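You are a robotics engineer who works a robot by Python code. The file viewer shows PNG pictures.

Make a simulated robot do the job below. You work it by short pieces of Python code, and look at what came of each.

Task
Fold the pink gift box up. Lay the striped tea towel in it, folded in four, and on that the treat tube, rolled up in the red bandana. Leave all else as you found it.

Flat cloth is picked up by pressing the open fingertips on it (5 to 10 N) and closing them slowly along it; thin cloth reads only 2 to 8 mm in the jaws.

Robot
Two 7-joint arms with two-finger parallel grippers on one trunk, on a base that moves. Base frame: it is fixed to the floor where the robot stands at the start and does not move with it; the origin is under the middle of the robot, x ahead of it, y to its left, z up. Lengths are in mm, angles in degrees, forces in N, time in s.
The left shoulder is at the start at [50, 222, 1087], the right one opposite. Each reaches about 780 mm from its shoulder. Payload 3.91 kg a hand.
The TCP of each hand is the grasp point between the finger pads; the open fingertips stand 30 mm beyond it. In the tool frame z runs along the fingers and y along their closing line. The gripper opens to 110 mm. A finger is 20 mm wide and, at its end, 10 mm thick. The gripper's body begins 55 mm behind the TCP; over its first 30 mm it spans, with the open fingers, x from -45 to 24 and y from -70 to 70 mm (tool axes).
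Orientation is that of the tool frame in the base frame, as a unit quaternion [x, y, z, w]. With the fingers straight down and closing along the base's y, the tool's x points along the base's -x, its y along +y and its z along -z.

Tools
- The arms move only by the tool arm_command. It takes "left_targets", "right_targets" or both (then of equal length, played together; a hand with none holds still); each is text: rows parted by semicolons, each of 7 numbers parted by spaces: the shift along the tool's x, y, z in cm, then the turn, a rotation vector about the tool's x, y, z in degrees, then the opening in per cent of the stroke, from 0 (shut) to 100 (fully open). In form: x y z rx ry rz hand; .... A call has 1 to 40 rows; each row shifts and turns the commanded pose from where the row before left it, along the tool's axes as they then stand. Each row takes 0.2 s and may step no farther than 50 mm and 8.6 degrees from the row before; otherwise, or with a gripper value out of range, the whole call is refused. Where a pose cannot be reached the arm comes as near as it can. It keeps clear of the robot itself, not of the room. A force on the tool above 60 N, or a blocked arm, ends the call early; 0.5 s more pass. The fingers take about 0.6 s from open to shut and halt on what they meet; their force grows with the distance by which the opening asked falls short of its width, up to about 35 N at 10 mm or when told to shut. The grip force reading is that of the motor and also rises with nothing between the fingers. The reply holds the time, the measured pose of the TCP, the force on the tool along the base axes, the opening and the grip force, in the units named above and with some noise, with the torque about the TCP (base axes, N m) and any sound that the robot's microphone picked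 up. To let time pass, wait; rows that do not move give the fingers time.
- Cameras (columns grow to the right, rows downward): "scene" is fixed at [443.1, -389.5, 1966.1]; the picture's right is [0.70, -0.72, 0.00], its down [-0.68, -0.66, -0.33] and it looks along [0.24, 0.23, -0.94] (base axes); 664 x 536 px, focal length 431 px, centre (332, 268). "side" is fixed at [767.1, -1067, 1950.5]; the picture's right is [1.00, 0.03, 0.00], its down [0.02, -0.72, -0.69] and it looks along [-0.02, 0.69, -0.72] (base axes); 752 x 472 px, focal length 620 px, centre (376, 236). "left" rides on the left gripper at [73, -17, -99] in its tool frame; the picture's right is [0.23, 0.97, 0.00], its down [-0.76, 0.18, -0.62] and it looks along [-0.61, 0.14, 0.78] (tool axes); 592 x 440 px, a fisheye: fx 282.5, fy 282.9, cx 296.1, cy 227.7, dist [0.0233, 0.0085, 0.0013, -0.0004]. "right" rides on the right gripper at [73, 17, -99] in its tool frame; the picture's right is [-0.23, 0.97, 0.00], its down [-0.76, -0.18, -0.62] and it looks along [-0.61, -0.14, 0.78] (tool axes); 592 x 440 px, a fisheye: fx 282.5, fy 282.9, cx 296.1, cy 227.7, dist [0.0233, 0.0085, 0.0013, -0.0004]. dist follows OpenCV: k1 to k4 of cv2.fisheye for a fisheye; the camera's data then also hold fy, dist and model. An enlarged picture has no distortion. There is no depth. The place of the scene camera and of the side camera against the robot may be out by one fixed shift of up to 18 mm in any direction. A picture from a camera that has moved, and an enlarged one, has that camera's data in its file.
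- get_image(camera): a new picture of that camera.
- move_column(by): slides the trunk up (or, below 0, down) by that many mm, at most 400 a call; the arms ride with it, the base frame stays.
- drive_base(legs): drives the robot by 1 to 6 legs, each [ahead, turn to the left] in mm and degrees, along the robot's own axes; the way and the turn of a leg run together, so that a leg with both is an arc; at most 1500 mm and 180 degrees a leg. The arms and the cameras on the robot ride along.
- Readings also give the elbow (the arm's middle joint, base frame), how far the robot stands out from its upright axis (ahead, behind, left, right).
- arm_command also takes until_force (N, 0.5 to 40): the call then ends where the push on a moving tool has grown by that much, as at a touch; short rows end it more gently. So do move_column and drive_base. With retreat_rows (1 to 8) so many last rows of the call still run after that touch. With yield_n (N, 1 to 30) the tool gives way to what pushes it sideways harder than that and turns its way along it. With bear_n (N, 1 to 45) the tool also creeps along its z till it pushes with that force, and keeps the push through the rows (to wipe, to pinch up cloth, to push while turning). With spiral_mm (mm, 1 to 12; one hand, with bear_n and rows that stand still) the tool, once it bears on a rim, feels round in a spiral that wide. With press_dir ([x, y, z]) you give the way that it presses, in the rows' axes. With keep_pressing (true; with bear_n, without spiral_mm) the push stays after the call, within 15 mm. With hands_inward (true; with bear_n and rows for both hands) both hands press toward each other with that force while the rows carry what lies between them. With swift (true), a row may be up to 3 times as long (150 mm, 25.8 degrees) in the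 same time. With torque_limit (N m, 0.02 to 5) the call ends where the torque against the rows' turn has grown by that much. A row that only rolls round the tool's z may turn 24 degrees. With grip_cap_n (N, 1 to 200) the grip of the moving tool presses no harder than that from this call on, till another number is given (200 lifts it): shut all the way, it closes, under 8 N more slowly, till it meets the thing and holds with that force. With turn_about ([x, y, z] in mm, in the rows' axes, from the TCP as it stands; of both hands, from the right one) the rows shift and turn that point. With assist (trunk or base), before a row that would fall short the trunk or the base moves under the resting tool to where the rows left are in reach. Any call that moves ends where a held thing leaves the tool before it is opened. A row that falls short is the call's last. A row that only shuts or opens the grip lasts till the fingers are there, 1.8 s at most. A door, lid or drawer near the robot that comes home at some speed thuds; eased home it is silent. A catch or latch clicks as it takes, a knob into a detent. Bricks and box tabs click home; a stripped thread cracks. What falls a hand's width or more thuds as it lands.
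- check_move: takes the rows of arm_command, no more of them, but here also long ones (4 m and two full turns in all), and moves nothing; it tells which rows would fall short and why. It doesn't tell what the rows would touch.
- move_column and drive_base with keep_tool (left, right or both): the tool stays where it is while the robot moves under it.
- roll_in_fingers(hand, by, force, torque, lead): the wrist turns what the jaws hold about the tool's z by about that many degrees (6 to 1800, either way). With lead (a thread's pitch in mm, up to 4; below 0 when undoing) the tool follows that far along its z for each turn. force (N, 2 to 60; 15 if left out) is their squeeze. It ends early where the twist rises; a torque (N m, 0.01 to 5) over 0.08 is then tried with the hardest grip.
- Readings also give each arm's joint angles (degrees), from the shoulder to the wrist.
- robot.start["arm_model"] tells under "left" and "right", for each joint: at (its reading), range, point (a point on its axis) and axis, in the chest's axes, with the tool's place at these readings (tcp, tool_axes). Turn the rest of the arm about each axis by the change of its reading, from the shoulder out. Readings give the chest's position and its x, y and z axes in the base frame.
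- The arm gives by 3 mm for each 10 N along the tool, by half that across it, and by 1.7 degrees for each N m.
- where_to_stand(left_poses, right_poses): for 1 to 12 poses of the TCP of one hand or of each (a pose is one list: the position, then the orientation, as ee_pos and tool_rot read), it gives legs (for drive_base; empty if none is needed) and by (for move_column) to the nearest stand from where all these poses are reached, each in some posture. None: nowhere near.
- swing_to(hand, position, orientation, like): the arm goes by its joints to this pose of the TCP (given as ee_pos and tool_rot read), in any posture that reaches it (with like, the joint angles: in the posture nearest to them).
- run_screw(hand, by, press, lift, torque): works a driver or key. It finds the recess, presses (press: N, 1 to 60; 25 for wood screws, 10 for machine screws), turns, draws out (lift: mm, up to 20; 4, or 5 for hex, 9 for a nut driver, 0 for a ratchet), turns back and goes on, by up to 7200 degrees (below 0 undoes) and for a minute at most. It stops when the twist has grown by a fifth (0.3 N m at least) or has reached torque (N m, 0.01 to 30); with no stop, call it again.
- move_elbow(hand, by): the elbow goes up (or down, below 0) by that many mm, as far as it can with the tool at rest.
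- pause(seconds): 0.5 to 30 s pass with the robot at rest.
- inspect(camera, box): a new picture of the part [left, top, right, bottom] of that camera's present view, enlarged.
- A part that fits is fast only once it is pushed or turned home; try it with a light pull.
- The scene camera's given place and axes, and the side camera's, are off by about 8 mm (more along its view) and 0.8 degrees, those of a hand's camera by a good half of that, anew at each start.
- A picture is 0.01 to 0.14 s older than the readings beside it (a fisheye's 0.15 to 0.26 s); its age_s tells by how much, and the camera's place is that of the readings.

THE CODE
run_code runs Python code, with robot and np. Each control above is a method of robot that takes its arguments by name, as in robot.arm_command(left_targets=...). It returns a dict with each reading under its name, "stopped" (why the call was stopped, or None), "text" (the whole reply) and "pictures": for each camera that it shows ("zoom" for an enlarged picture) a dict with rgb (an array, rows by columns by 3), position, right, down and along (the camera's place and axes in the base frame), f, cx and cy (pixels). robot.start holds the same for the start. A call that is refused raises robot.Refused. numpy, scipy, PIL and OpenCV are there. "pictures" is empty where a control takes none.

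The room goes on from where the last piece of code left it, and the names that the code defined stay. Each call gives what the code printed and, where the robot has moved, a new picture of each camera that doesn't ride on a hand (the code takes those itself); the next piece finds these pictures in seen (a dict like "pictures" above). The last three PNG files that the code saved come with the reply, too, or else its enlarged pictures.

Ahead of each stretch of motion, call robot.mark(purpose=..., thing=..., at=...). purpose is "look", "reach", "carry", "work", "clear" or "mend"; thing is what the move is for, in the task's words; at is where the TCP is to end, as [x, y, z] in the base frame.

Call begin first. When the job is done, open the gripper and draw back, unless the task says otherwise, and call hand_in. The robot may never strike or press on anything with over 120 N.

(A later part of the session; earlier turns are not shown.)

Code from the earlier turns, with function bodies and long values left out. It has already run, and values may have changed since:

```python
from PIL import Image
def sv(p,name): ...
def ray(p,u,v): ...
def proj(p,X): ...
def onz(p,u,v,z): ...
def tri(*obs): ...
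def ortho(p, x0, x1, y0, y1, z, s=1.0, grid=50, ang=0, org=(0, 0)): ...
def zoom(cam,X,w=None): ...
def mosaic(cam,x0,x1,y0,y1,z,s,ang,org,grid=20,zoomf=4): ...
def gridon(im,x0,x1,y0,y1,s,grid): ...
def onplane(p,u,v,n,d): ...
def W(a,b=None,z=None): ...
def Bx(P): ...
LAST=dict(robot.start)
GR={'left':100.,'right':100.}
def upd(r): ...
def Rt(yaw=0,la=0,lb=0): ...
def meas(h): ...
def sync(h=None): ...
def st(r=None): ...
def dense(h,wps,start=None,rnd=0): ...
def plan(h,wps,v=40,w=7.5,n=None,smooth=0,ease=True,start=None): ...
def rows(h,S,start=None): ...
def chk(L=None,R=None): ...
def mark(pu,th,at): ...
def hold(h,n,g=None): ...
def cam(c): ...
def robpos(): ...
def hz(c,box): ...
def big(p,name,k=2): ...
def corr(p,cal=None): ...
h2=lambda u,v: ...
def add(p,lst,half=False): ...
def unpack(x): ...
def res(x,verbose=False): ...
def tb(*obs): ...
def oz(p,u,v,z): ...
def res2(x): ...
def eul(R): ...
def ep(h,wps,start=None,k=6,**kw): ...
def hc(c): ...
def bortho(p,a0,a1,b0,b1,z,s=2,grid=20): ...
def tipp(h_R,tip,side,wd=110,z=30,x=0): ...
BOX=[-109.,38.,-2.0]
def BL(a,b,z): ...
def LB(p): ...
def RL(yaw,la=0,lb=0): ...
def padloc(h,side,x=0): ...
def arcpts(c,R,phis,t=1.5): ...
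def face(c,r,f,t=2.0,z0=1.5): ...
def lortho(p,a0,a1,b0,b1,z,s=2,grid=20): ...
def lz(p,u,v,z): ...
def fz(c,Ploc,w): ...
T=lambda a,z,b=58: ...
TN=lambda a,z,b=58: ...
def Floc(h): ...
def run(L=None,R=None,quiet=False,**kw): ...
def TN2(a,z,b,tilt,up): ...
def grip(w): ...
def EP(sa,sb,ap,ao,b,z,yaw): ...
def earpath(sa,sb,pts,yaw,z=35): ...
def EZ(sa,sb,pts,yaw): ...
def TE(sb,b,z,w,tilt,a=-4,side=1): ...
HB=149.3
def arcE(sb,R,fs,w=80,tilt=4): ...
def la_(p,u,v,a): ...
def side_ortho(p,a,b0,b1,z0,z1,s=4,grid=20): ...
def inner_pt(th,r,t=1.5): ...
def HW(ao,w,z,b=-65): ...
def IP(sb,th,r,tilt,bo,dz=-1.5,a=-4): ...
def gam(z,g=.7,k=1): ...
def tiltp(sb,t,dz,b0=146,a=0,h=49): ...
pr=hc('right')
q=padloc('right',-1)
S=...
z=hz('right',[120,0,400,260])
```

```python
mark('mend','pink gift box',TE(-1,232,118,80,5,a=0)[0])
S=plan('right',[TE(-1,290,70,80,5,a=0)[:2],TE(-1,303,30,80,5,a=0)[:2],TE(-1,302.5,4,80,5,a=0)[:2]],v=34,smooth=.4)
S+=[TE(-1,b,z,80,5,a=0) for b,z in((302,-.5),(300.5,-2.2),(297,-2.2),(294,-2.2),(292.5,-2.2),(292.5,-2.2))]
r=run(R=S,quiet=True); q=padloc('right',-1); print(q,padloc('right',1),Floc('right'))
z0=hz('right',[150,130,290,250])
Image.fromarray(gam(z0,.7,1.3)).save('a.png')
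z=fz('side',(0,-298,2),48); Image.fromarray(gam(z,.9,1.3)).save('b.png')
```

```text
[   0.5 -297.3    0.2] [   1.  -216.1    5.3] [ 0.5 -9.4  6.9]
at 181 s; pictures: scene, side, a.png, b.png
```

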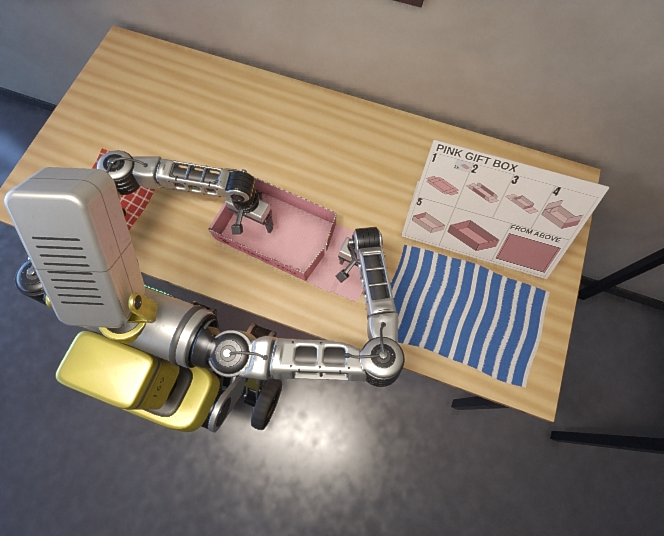

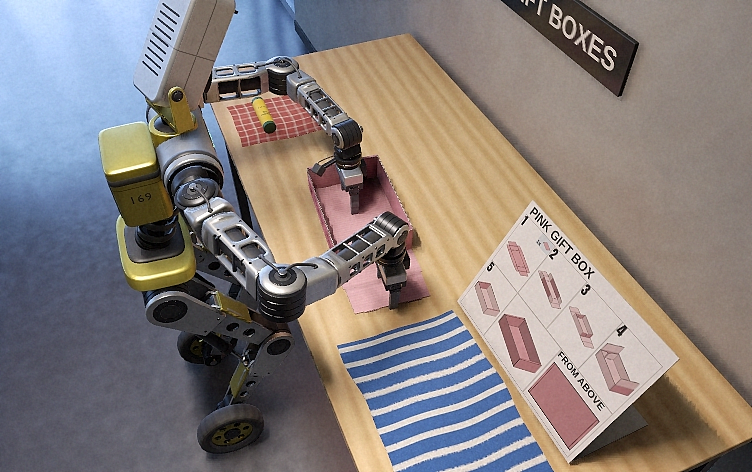

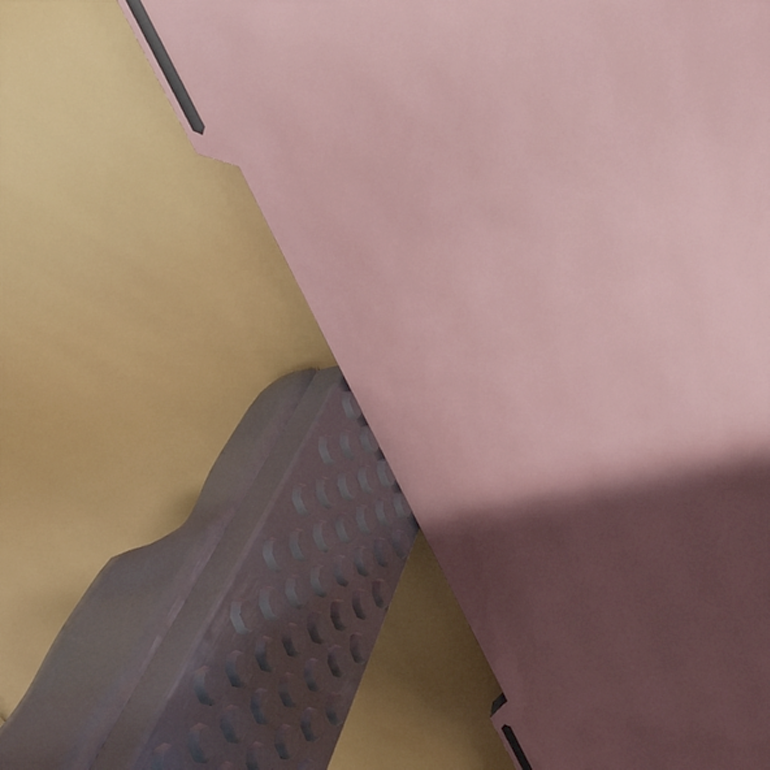

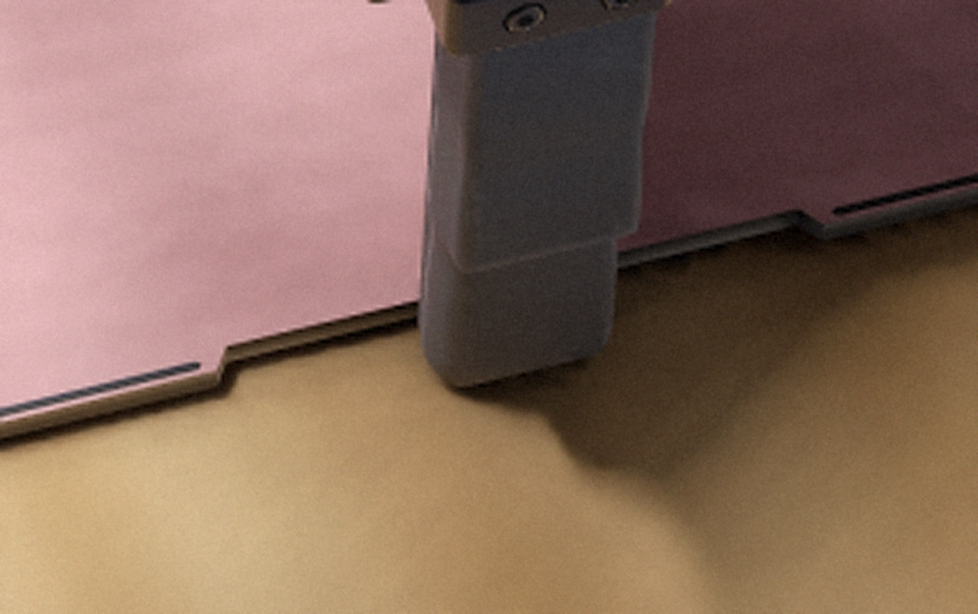

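```python
import time
mark('work','pink gift box: right end flap',BL(0,-200,130))
arc=lambda f,r=143.5: TE(-1,HB+r*np.cos(np.radians(f)),r*np.sin(np.radians(f)),80,5,a=0)
r=run(R=[arc(f) for f in (.5,1.3,2.5,4.5,7,10,13,17,22)],quiet=True)
print(Floc('right'),padloc('right',-1),padloc('right',1))
if -Floc('right')[1]>3:
    r=run(R=[arc(f) for f in (27,32,38,44,50,55)],quiet=True)
    print(Floc('right'),padloc('right',-1))
sv(fz('side',(0,-220,40),220),'a.png'); big(hc('right'),'b.png')
```

```text
[ 1.3 -5.2  0.2] [   0.4 -284.6   53.8] [   0.8 -203.9   59.8]
[ 1.1 -3.7  0.1] [   0.4 -231.4  117.6]
at 185 s; pictures: scene, side, a.png, b.png
```

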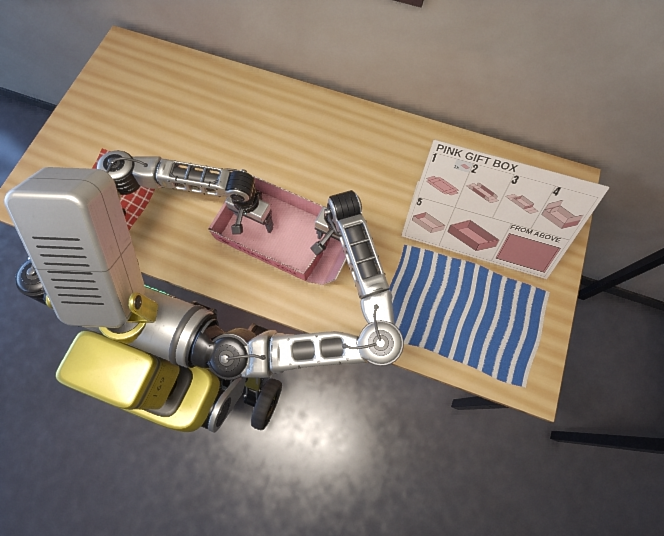

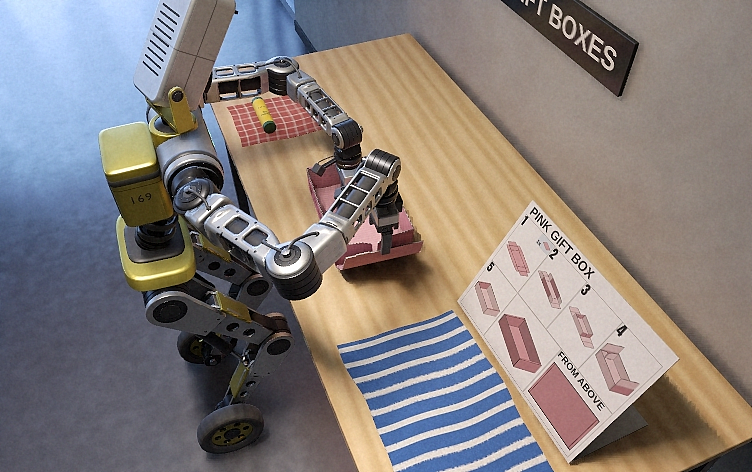

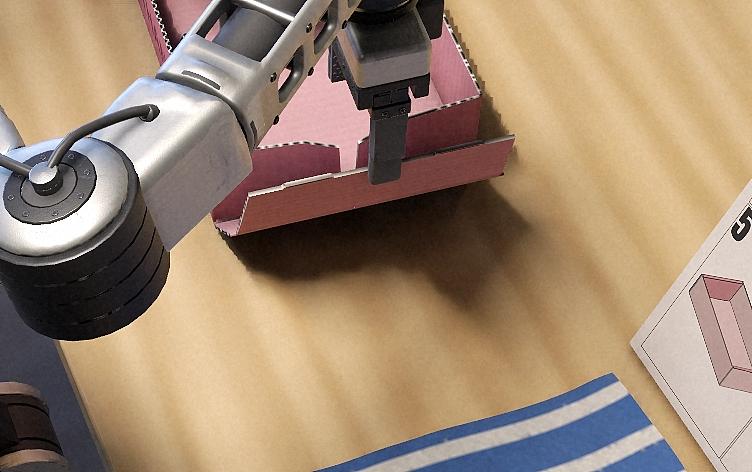

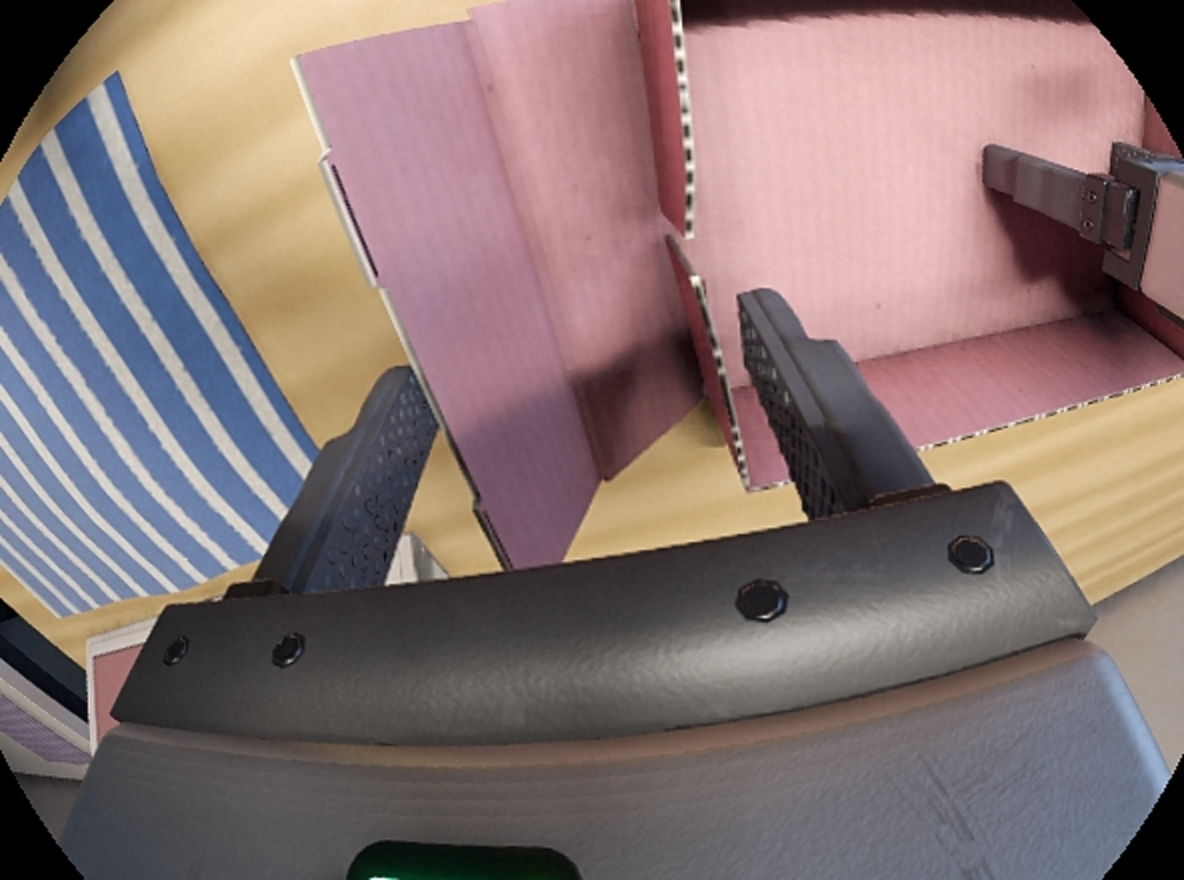

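```python
sb=-1
mark('work','pink gift box: right end wall',BL(0,-80,110))
S=[TE(sb,b,z,w,4,a=0) for b,z,w in [(223,118,76),(211,117,70),(197,116,64),(182,116,58),(167,117,52),(152,118,47),(140,119,44),(132,119,42)]]
print([np.round(LB(s[0])).tolist() for s in S])
r=run(R=S,quiet=True); print(Floc('right'),padloc('right',-1))
sv(fz('side',(0,-150,60),200),'a.png'); big(hc('right'),'b.png'); big(hc('left'),'c.png')
print([np.round(LB(TE(sb,*inner_pt(th,42),42,4,a=0)[0])).tolist() for th in (36,48,60,72,83,92,97)], LB(meas('left')[0]))
```

```text
[[0.0, -187.0, 151.0], [-0.0, -178.0, 149.0], [0.0, -167.0, 148.0], [-0.0, -155.0, 148.0], [-0.0, -143.0, 149.0], [0.0, -131.0, 150.0], [-0.0, -120.0, 150.0], [0.0, -113.0, 150.0]]
[ 1.1 -5.1 -0.7] [   0.1 -131.8  118.8]
[[-0.0, -105.0, 147.0], [0.0, -98.0, 141.0], [-0.0, -92.0, 134.0], [0.0, -87.0, 126.0], [0.0, -85.0, 118.0], [0.0, -84.0, 111.0], [-0.0, -84.0, 107.0]] [-2.7 69.1 32.6]
at 187 s; pictures: scene, side, a.png, b.png, c.png
```

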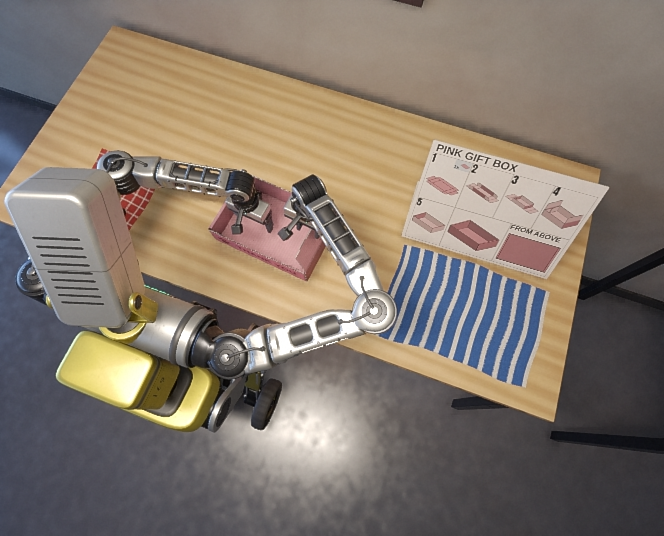

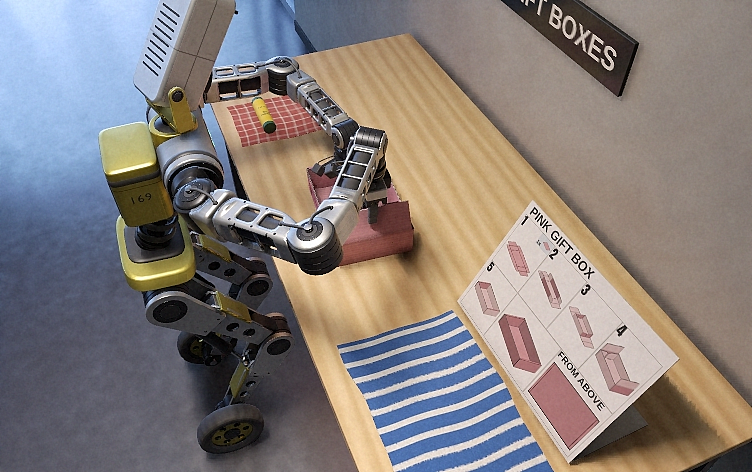

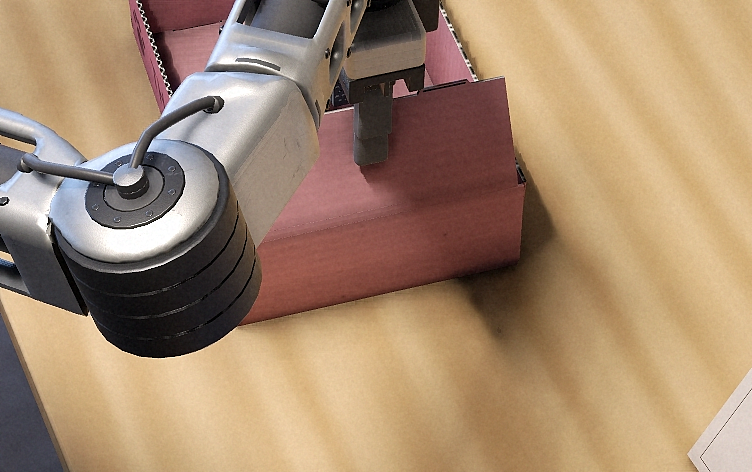

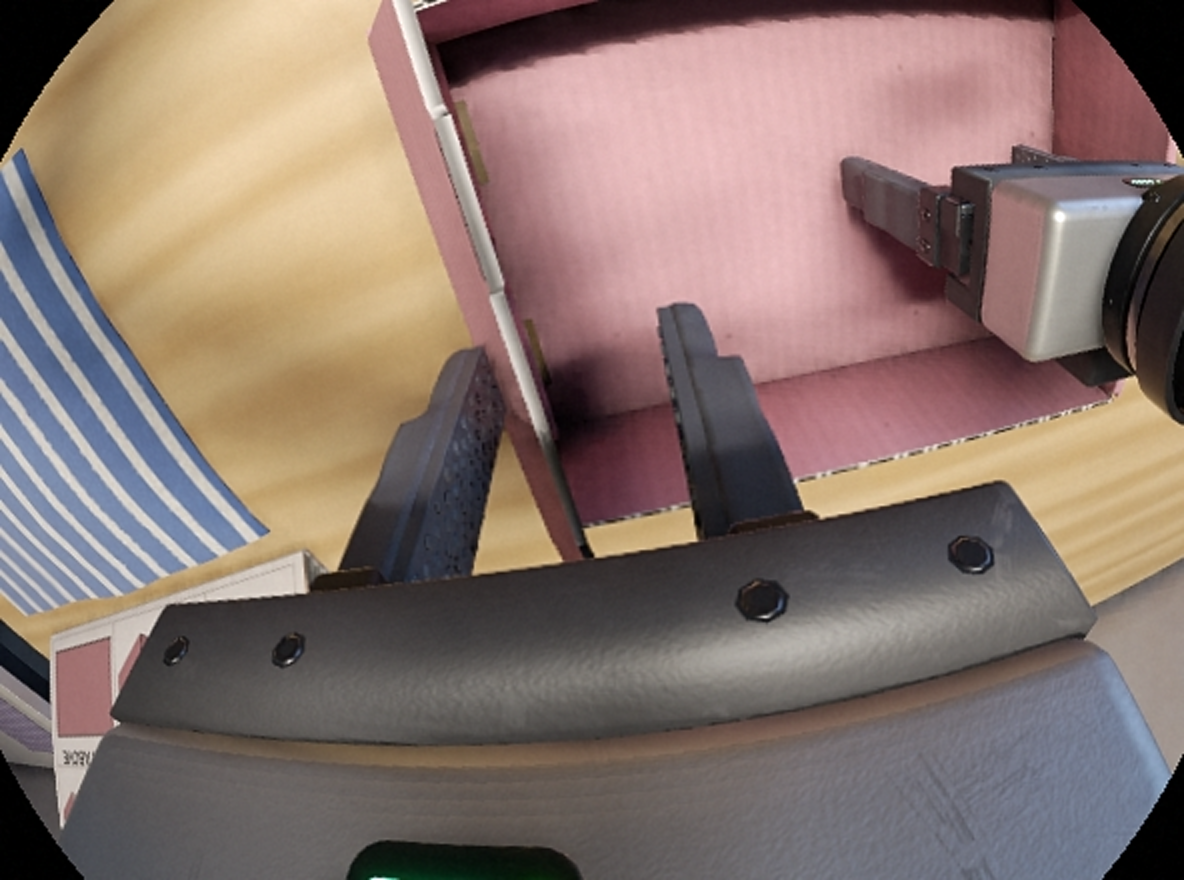

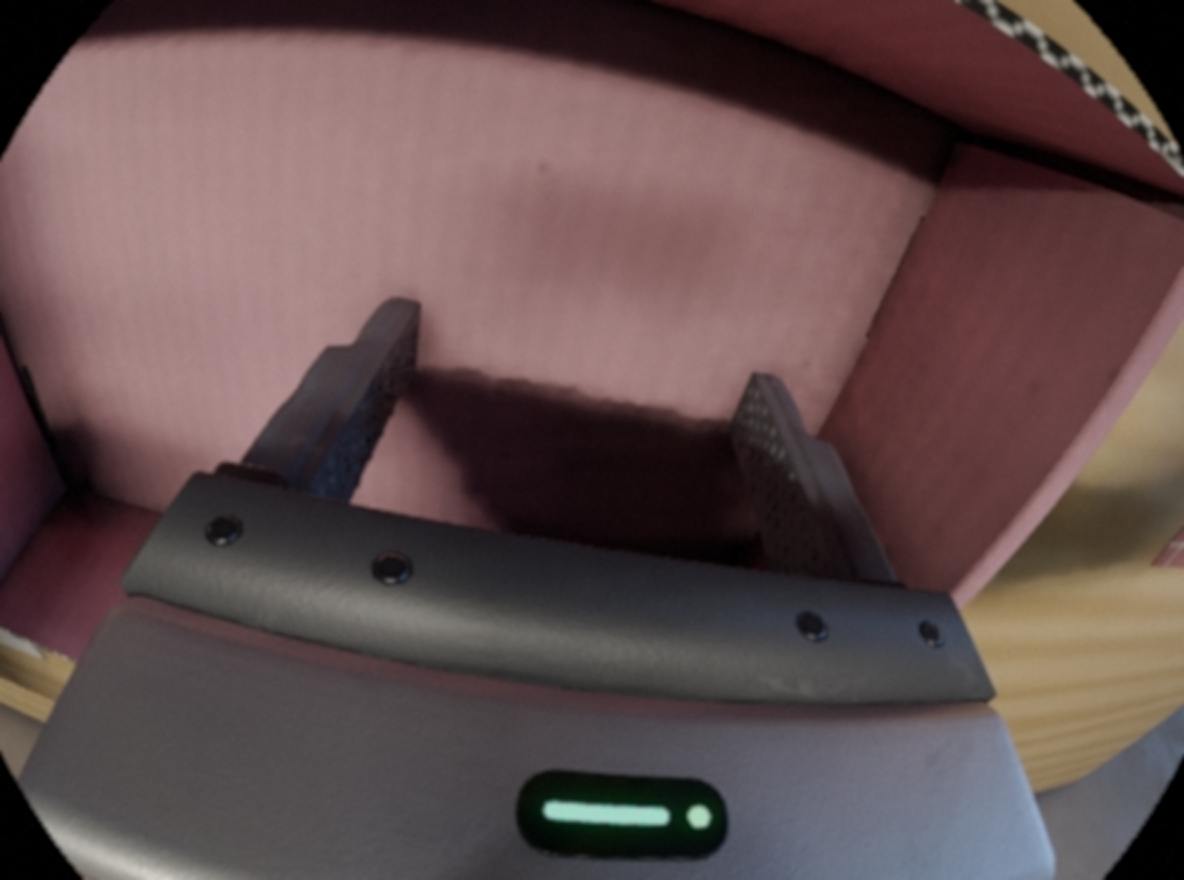

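```python
S=[TE(sb,*inner_pt(th,42),42,4,a=0) for th in (36,48,60,72,83,92,97)]
r=run(R=S,quiet=True); print(Floc('right'),padloc('right',-1))
sv(fz('side',(0,-130,60),160),'a.png'); big(hc('right'),'b.png'); sv(fz('scene',(0,-110,60),130),'c.png')
```

```text
[-0.9 -0.3  4.8] [   0.2 -100.1   77.5]
at 189 s; pictures: scene, side, a.png, b.png, c.png
```

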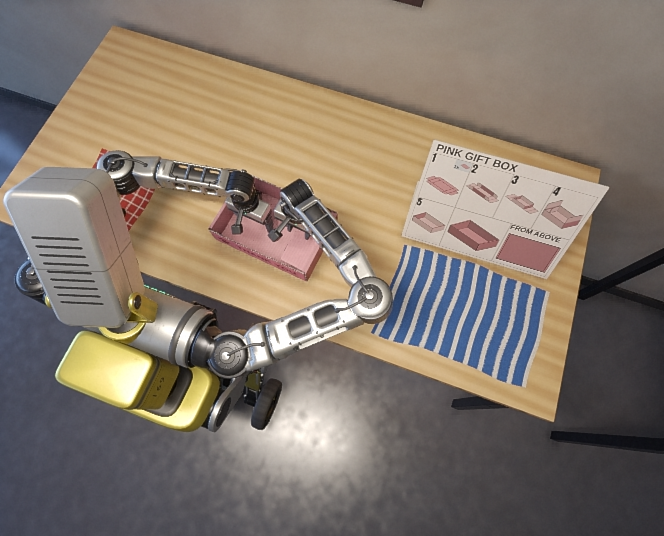

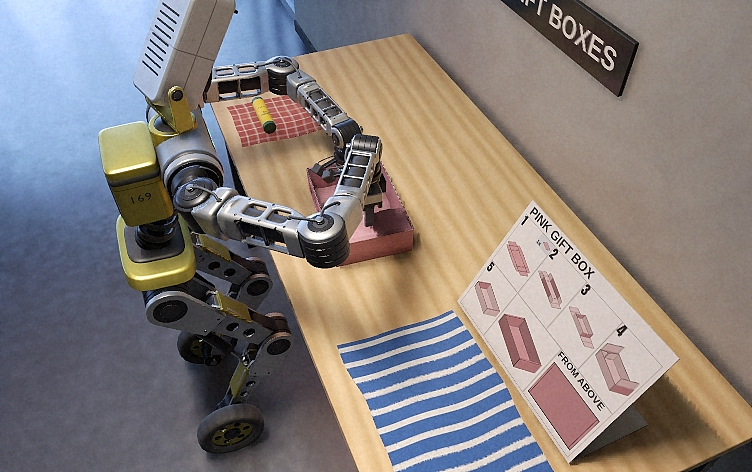

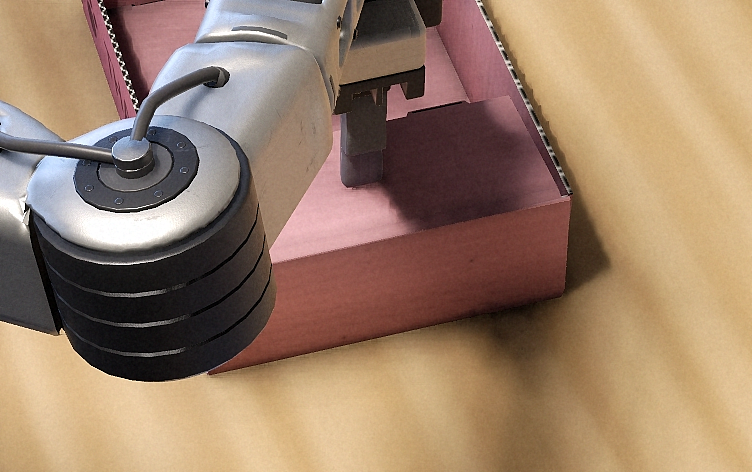

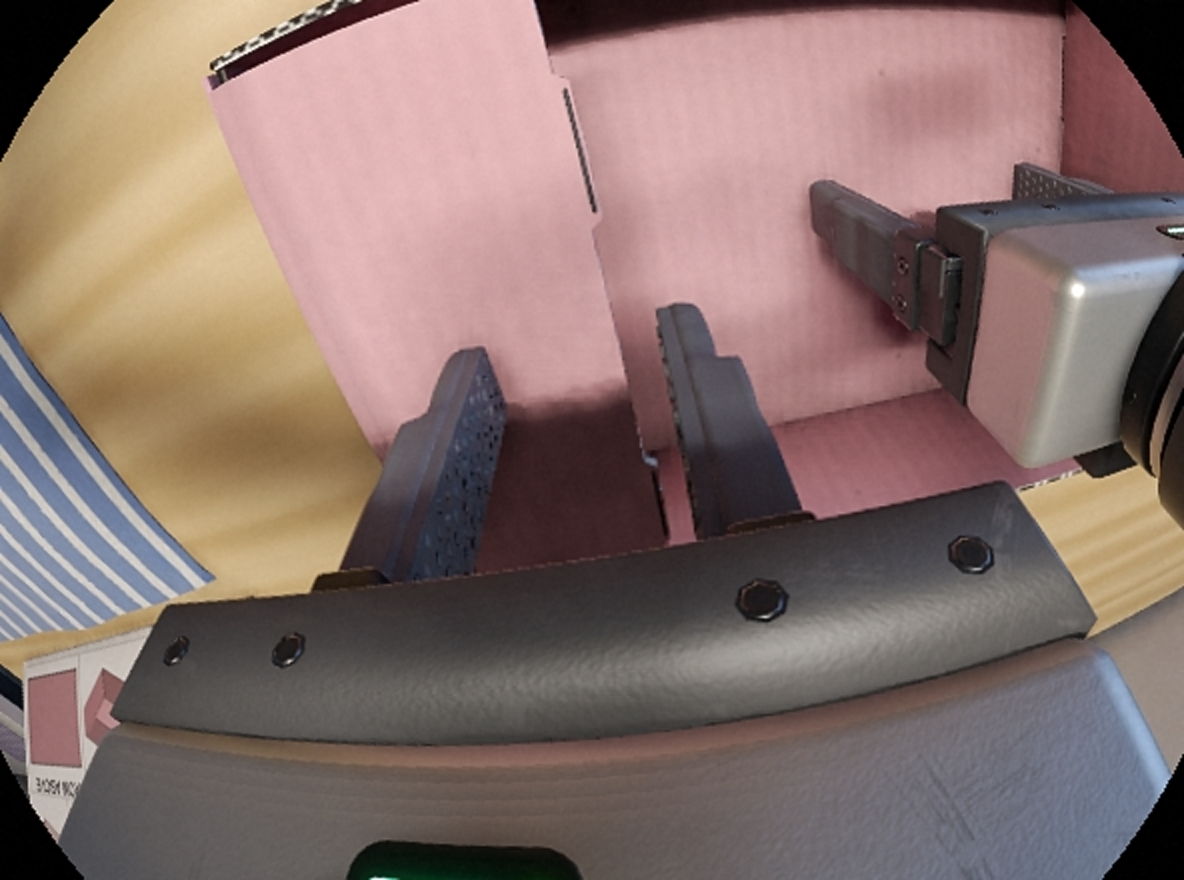

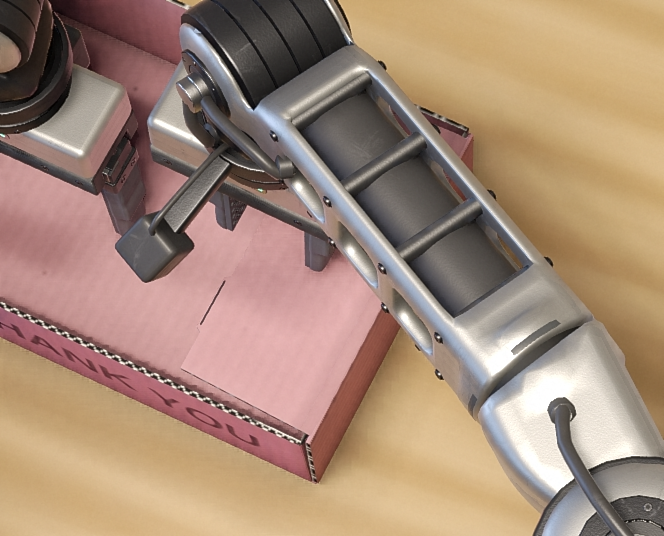

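```python
S=[TE(sb,101.5,70.5,w,4,a=0) for w in (42,25,9)]
S+=[TE(sb,92.5,71,w,t,a=0,side=-1) for w,t in [(9,-3),(13,-10),(32,-14),(52,-14),(76,-12)]]
r=run(R=S,quiet=True); print(Floc('right'),padloc('right',-1),padloc('right',1),LAST['right_gripper_width'])
sv(fz('side',(0,-130,60),160),'a.png'); big(hc('right'),'b.png'); sv(fz('scene',(0,-110,60),130),'c.png')
```

```text
[0.7 2.9 1.9] [   0.2 -165.1   87.8] [  0.6 -90.   72.3] 76.6
at 191 s; pictures: scene, side, a.png, b.png, c.png
```

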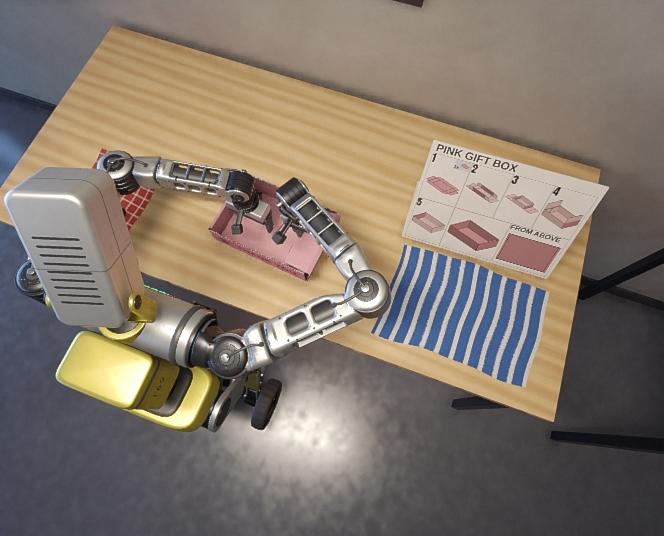

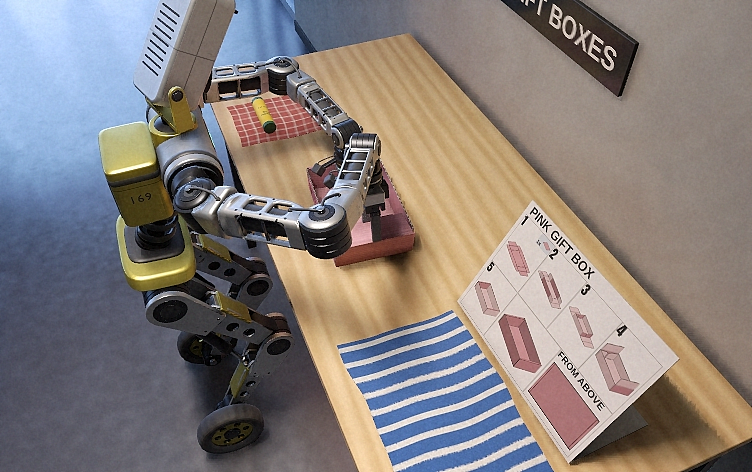

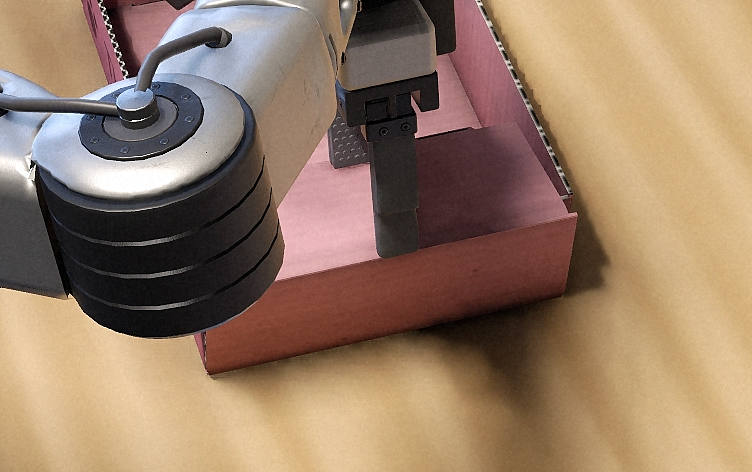

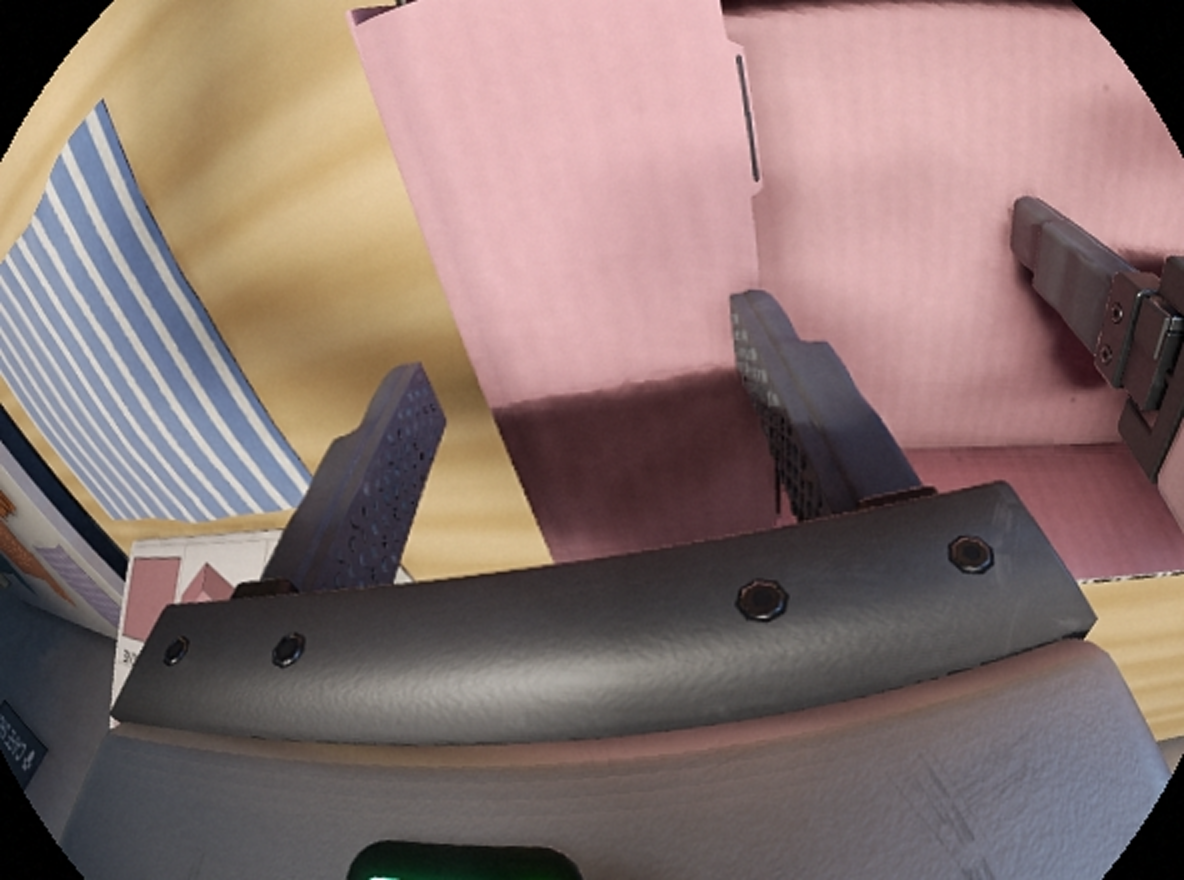

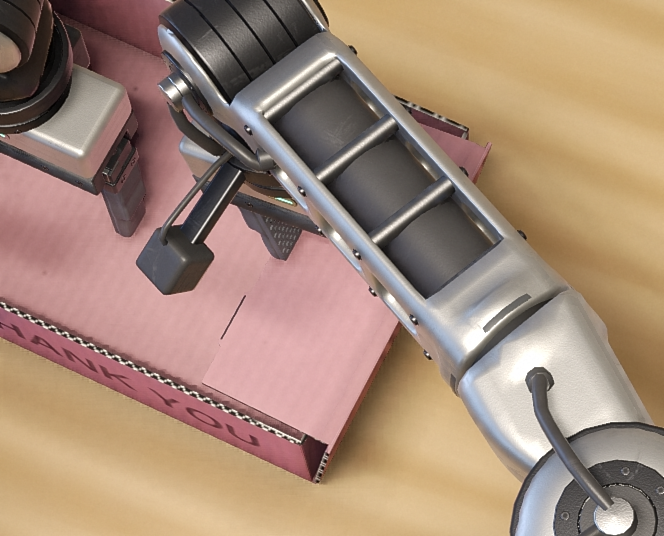

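```python
zs=fz('scene',(0,-110,60),130); zd=fz('side',(0,-130,60),160); hr=hc('right')
# far top corner of outer wall, far tip corner of inner wall
for nm,o in [('outer top far',[(zs,489,143),(zd,576,213)]),('long wall far top corner',[(zs,468,131),(zd,571,195)]),('inner tip near',[(zs,202,383)]),('outer top near',[(zs,327,443),(zd,196,331)])]:
    if len(o)>1:
        X,e=tb(*o); print(nm,LB(X),e)
    else: print(nm,[lz(*o[0],z) for z in (68,72,76)])
print('inner tip far',[lz(zd,516,123,z) for z in (68,72,76)])
Image.fromarray(lortho(hr,-100,100,-200,-40,73,s=4,grid=10)).save('a.png') if isinstance(lortho(hr,-10,10,-20,-4,73),np.ndarray) else None
z=hz('right',[300,100,440,240]); sv(z,'b.png')
```

```text
outer top far [  99.1 -154.4   73.1] [0.1 0.1]
long wall far top corner [ 101.  -141.    72.4] [0.2 0.2]
inner tip near [array([-89.1, -77.8,  68. ]), array([-90.1, -78.9,  72. ]), array([-91.2, -80. ,  76. ])]
outer top near [ -92.6 -148.5   43.6] [8.8 8.8]
inner tip far [array([ 92.4, -78. ,  68. ]), array([ 91. , -81.9,  72. ]), array([ 89.6, -85.8,  76. ])]
at 191 s; pictures: a.png, b.png
```

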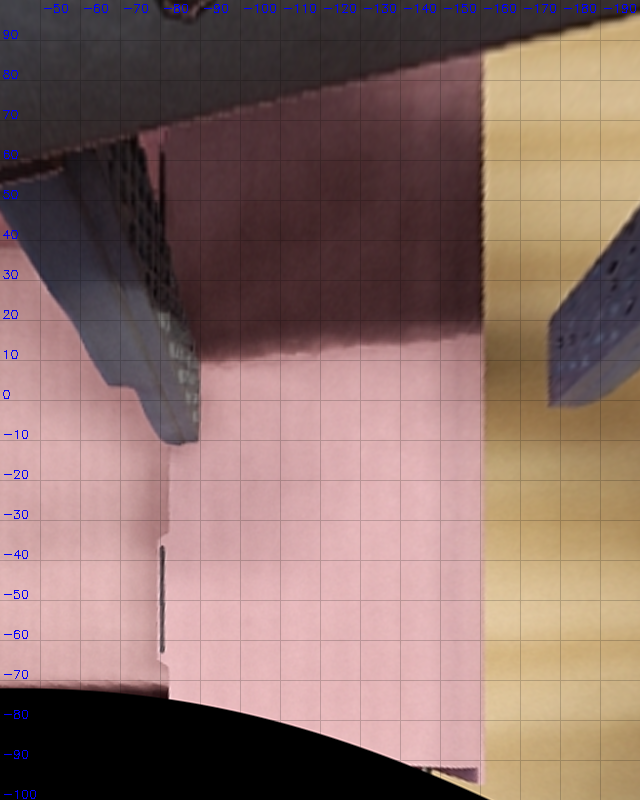

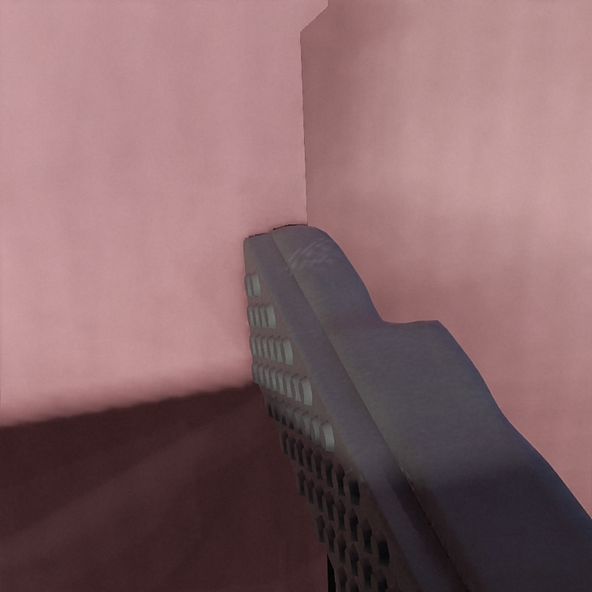

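```python
def IQ(b,z,t,bo): return TE(sb,b,z,(bo-b)/np.cos(np.radians(t)),t,a=0,side=-1)
mark('work','pink gift box: right inner wall',BL(0,-140,55))
S=[IQ(90,67,-8,168),IQ(90,61.5,-6,166),IQ(92,54,-5,161),IP(sb,122,59,-4,156.5,a=0)]
r=run(R=S,quiet=True); print(Floc('right'),padloc('right',-1),padloc('right',1),LAST['right_gripper_width'])
sv(fz('side',(0,-130,60),160),'a.png'); big(hc('right'),'b.png'); sv(fz('scene',(0,-110,60),130),'c.png')
```

```text
[ 1.2 -0.2  5.5] [   0.8 -156.4   52.9] [  1.1 -92.5  48.6] 64.1
at 192 s; pictures: scene, side, a.png, b.png, c.png
```

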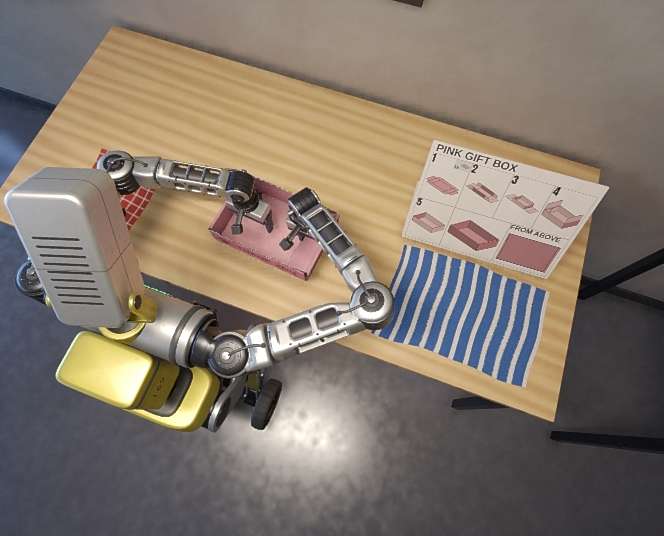

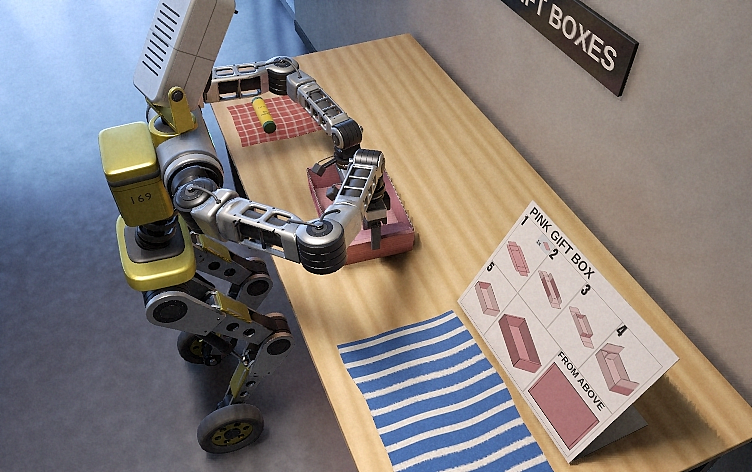

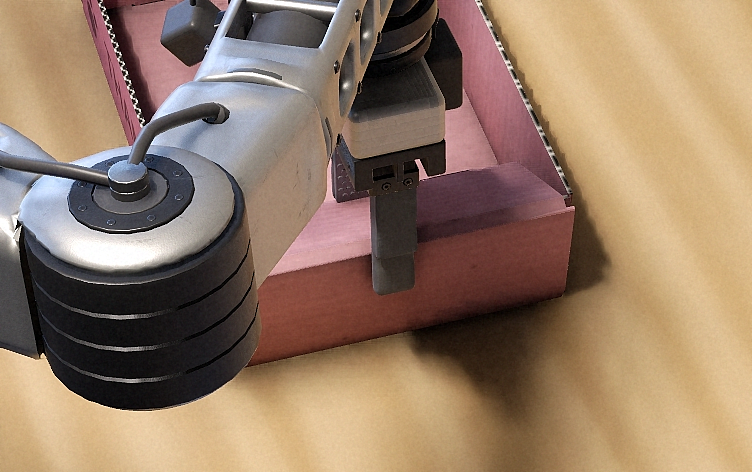

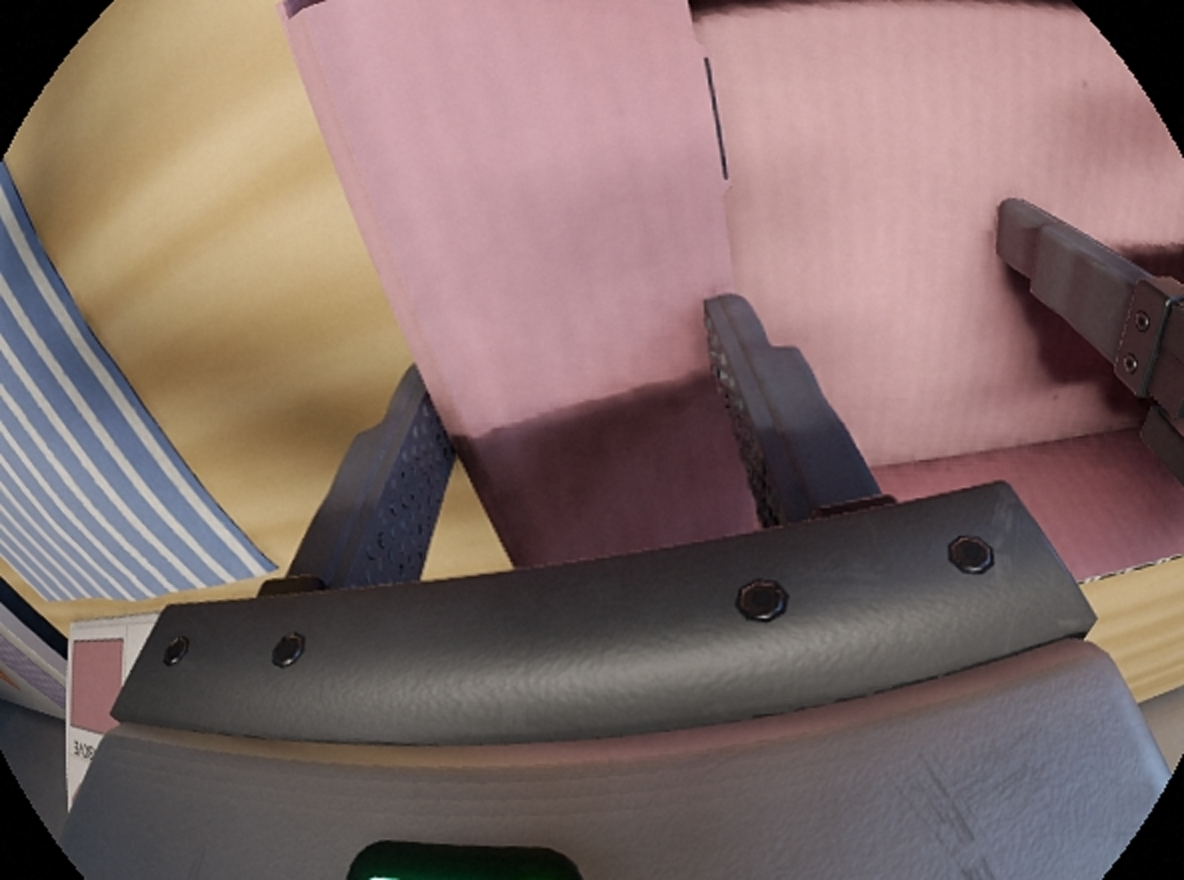

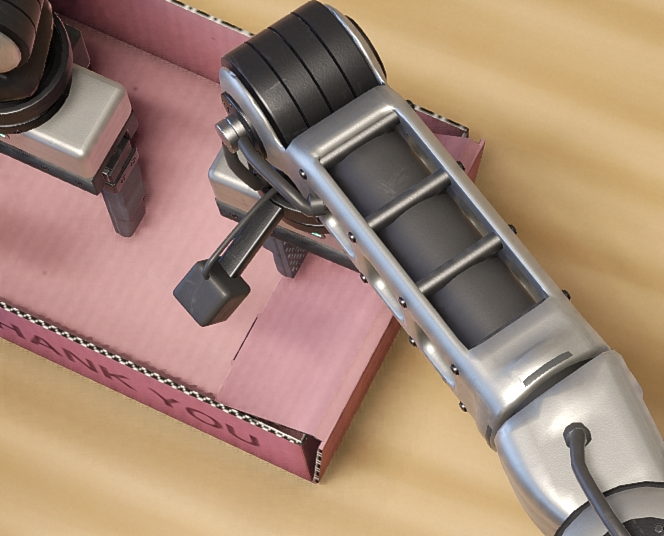

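```python
S=[IP(sb,*x,a=0) for x in [(130,59,-3,153.5),(139,58,-2,151.5),(148,57,-1,151),(157,56,0,150.5)]]
r=run(R=S,quiet=True); print(Floc('right'),padloc('right',-1),padloc('right',1),LAST['right_gripper_width'],LAST['right_grasp_force'])
sv(fz('side',(0,-130,60),160),'a.png'); big(hc('right'),'b.png'); sv(fz('scene',(0,-110,60),130),'c.png')
```

```text
STOPPED stopped in row 4 (right hand): the held thing left the tool; the commanded pose is now the measured one
[-0.4  2.1  1.7] [   0.5 -148.9   24.3] [   0.7 -117.5   24.3] 31.4 0.9
at 194 s; pictures: scene, side, a.png, b.png, c.png
```

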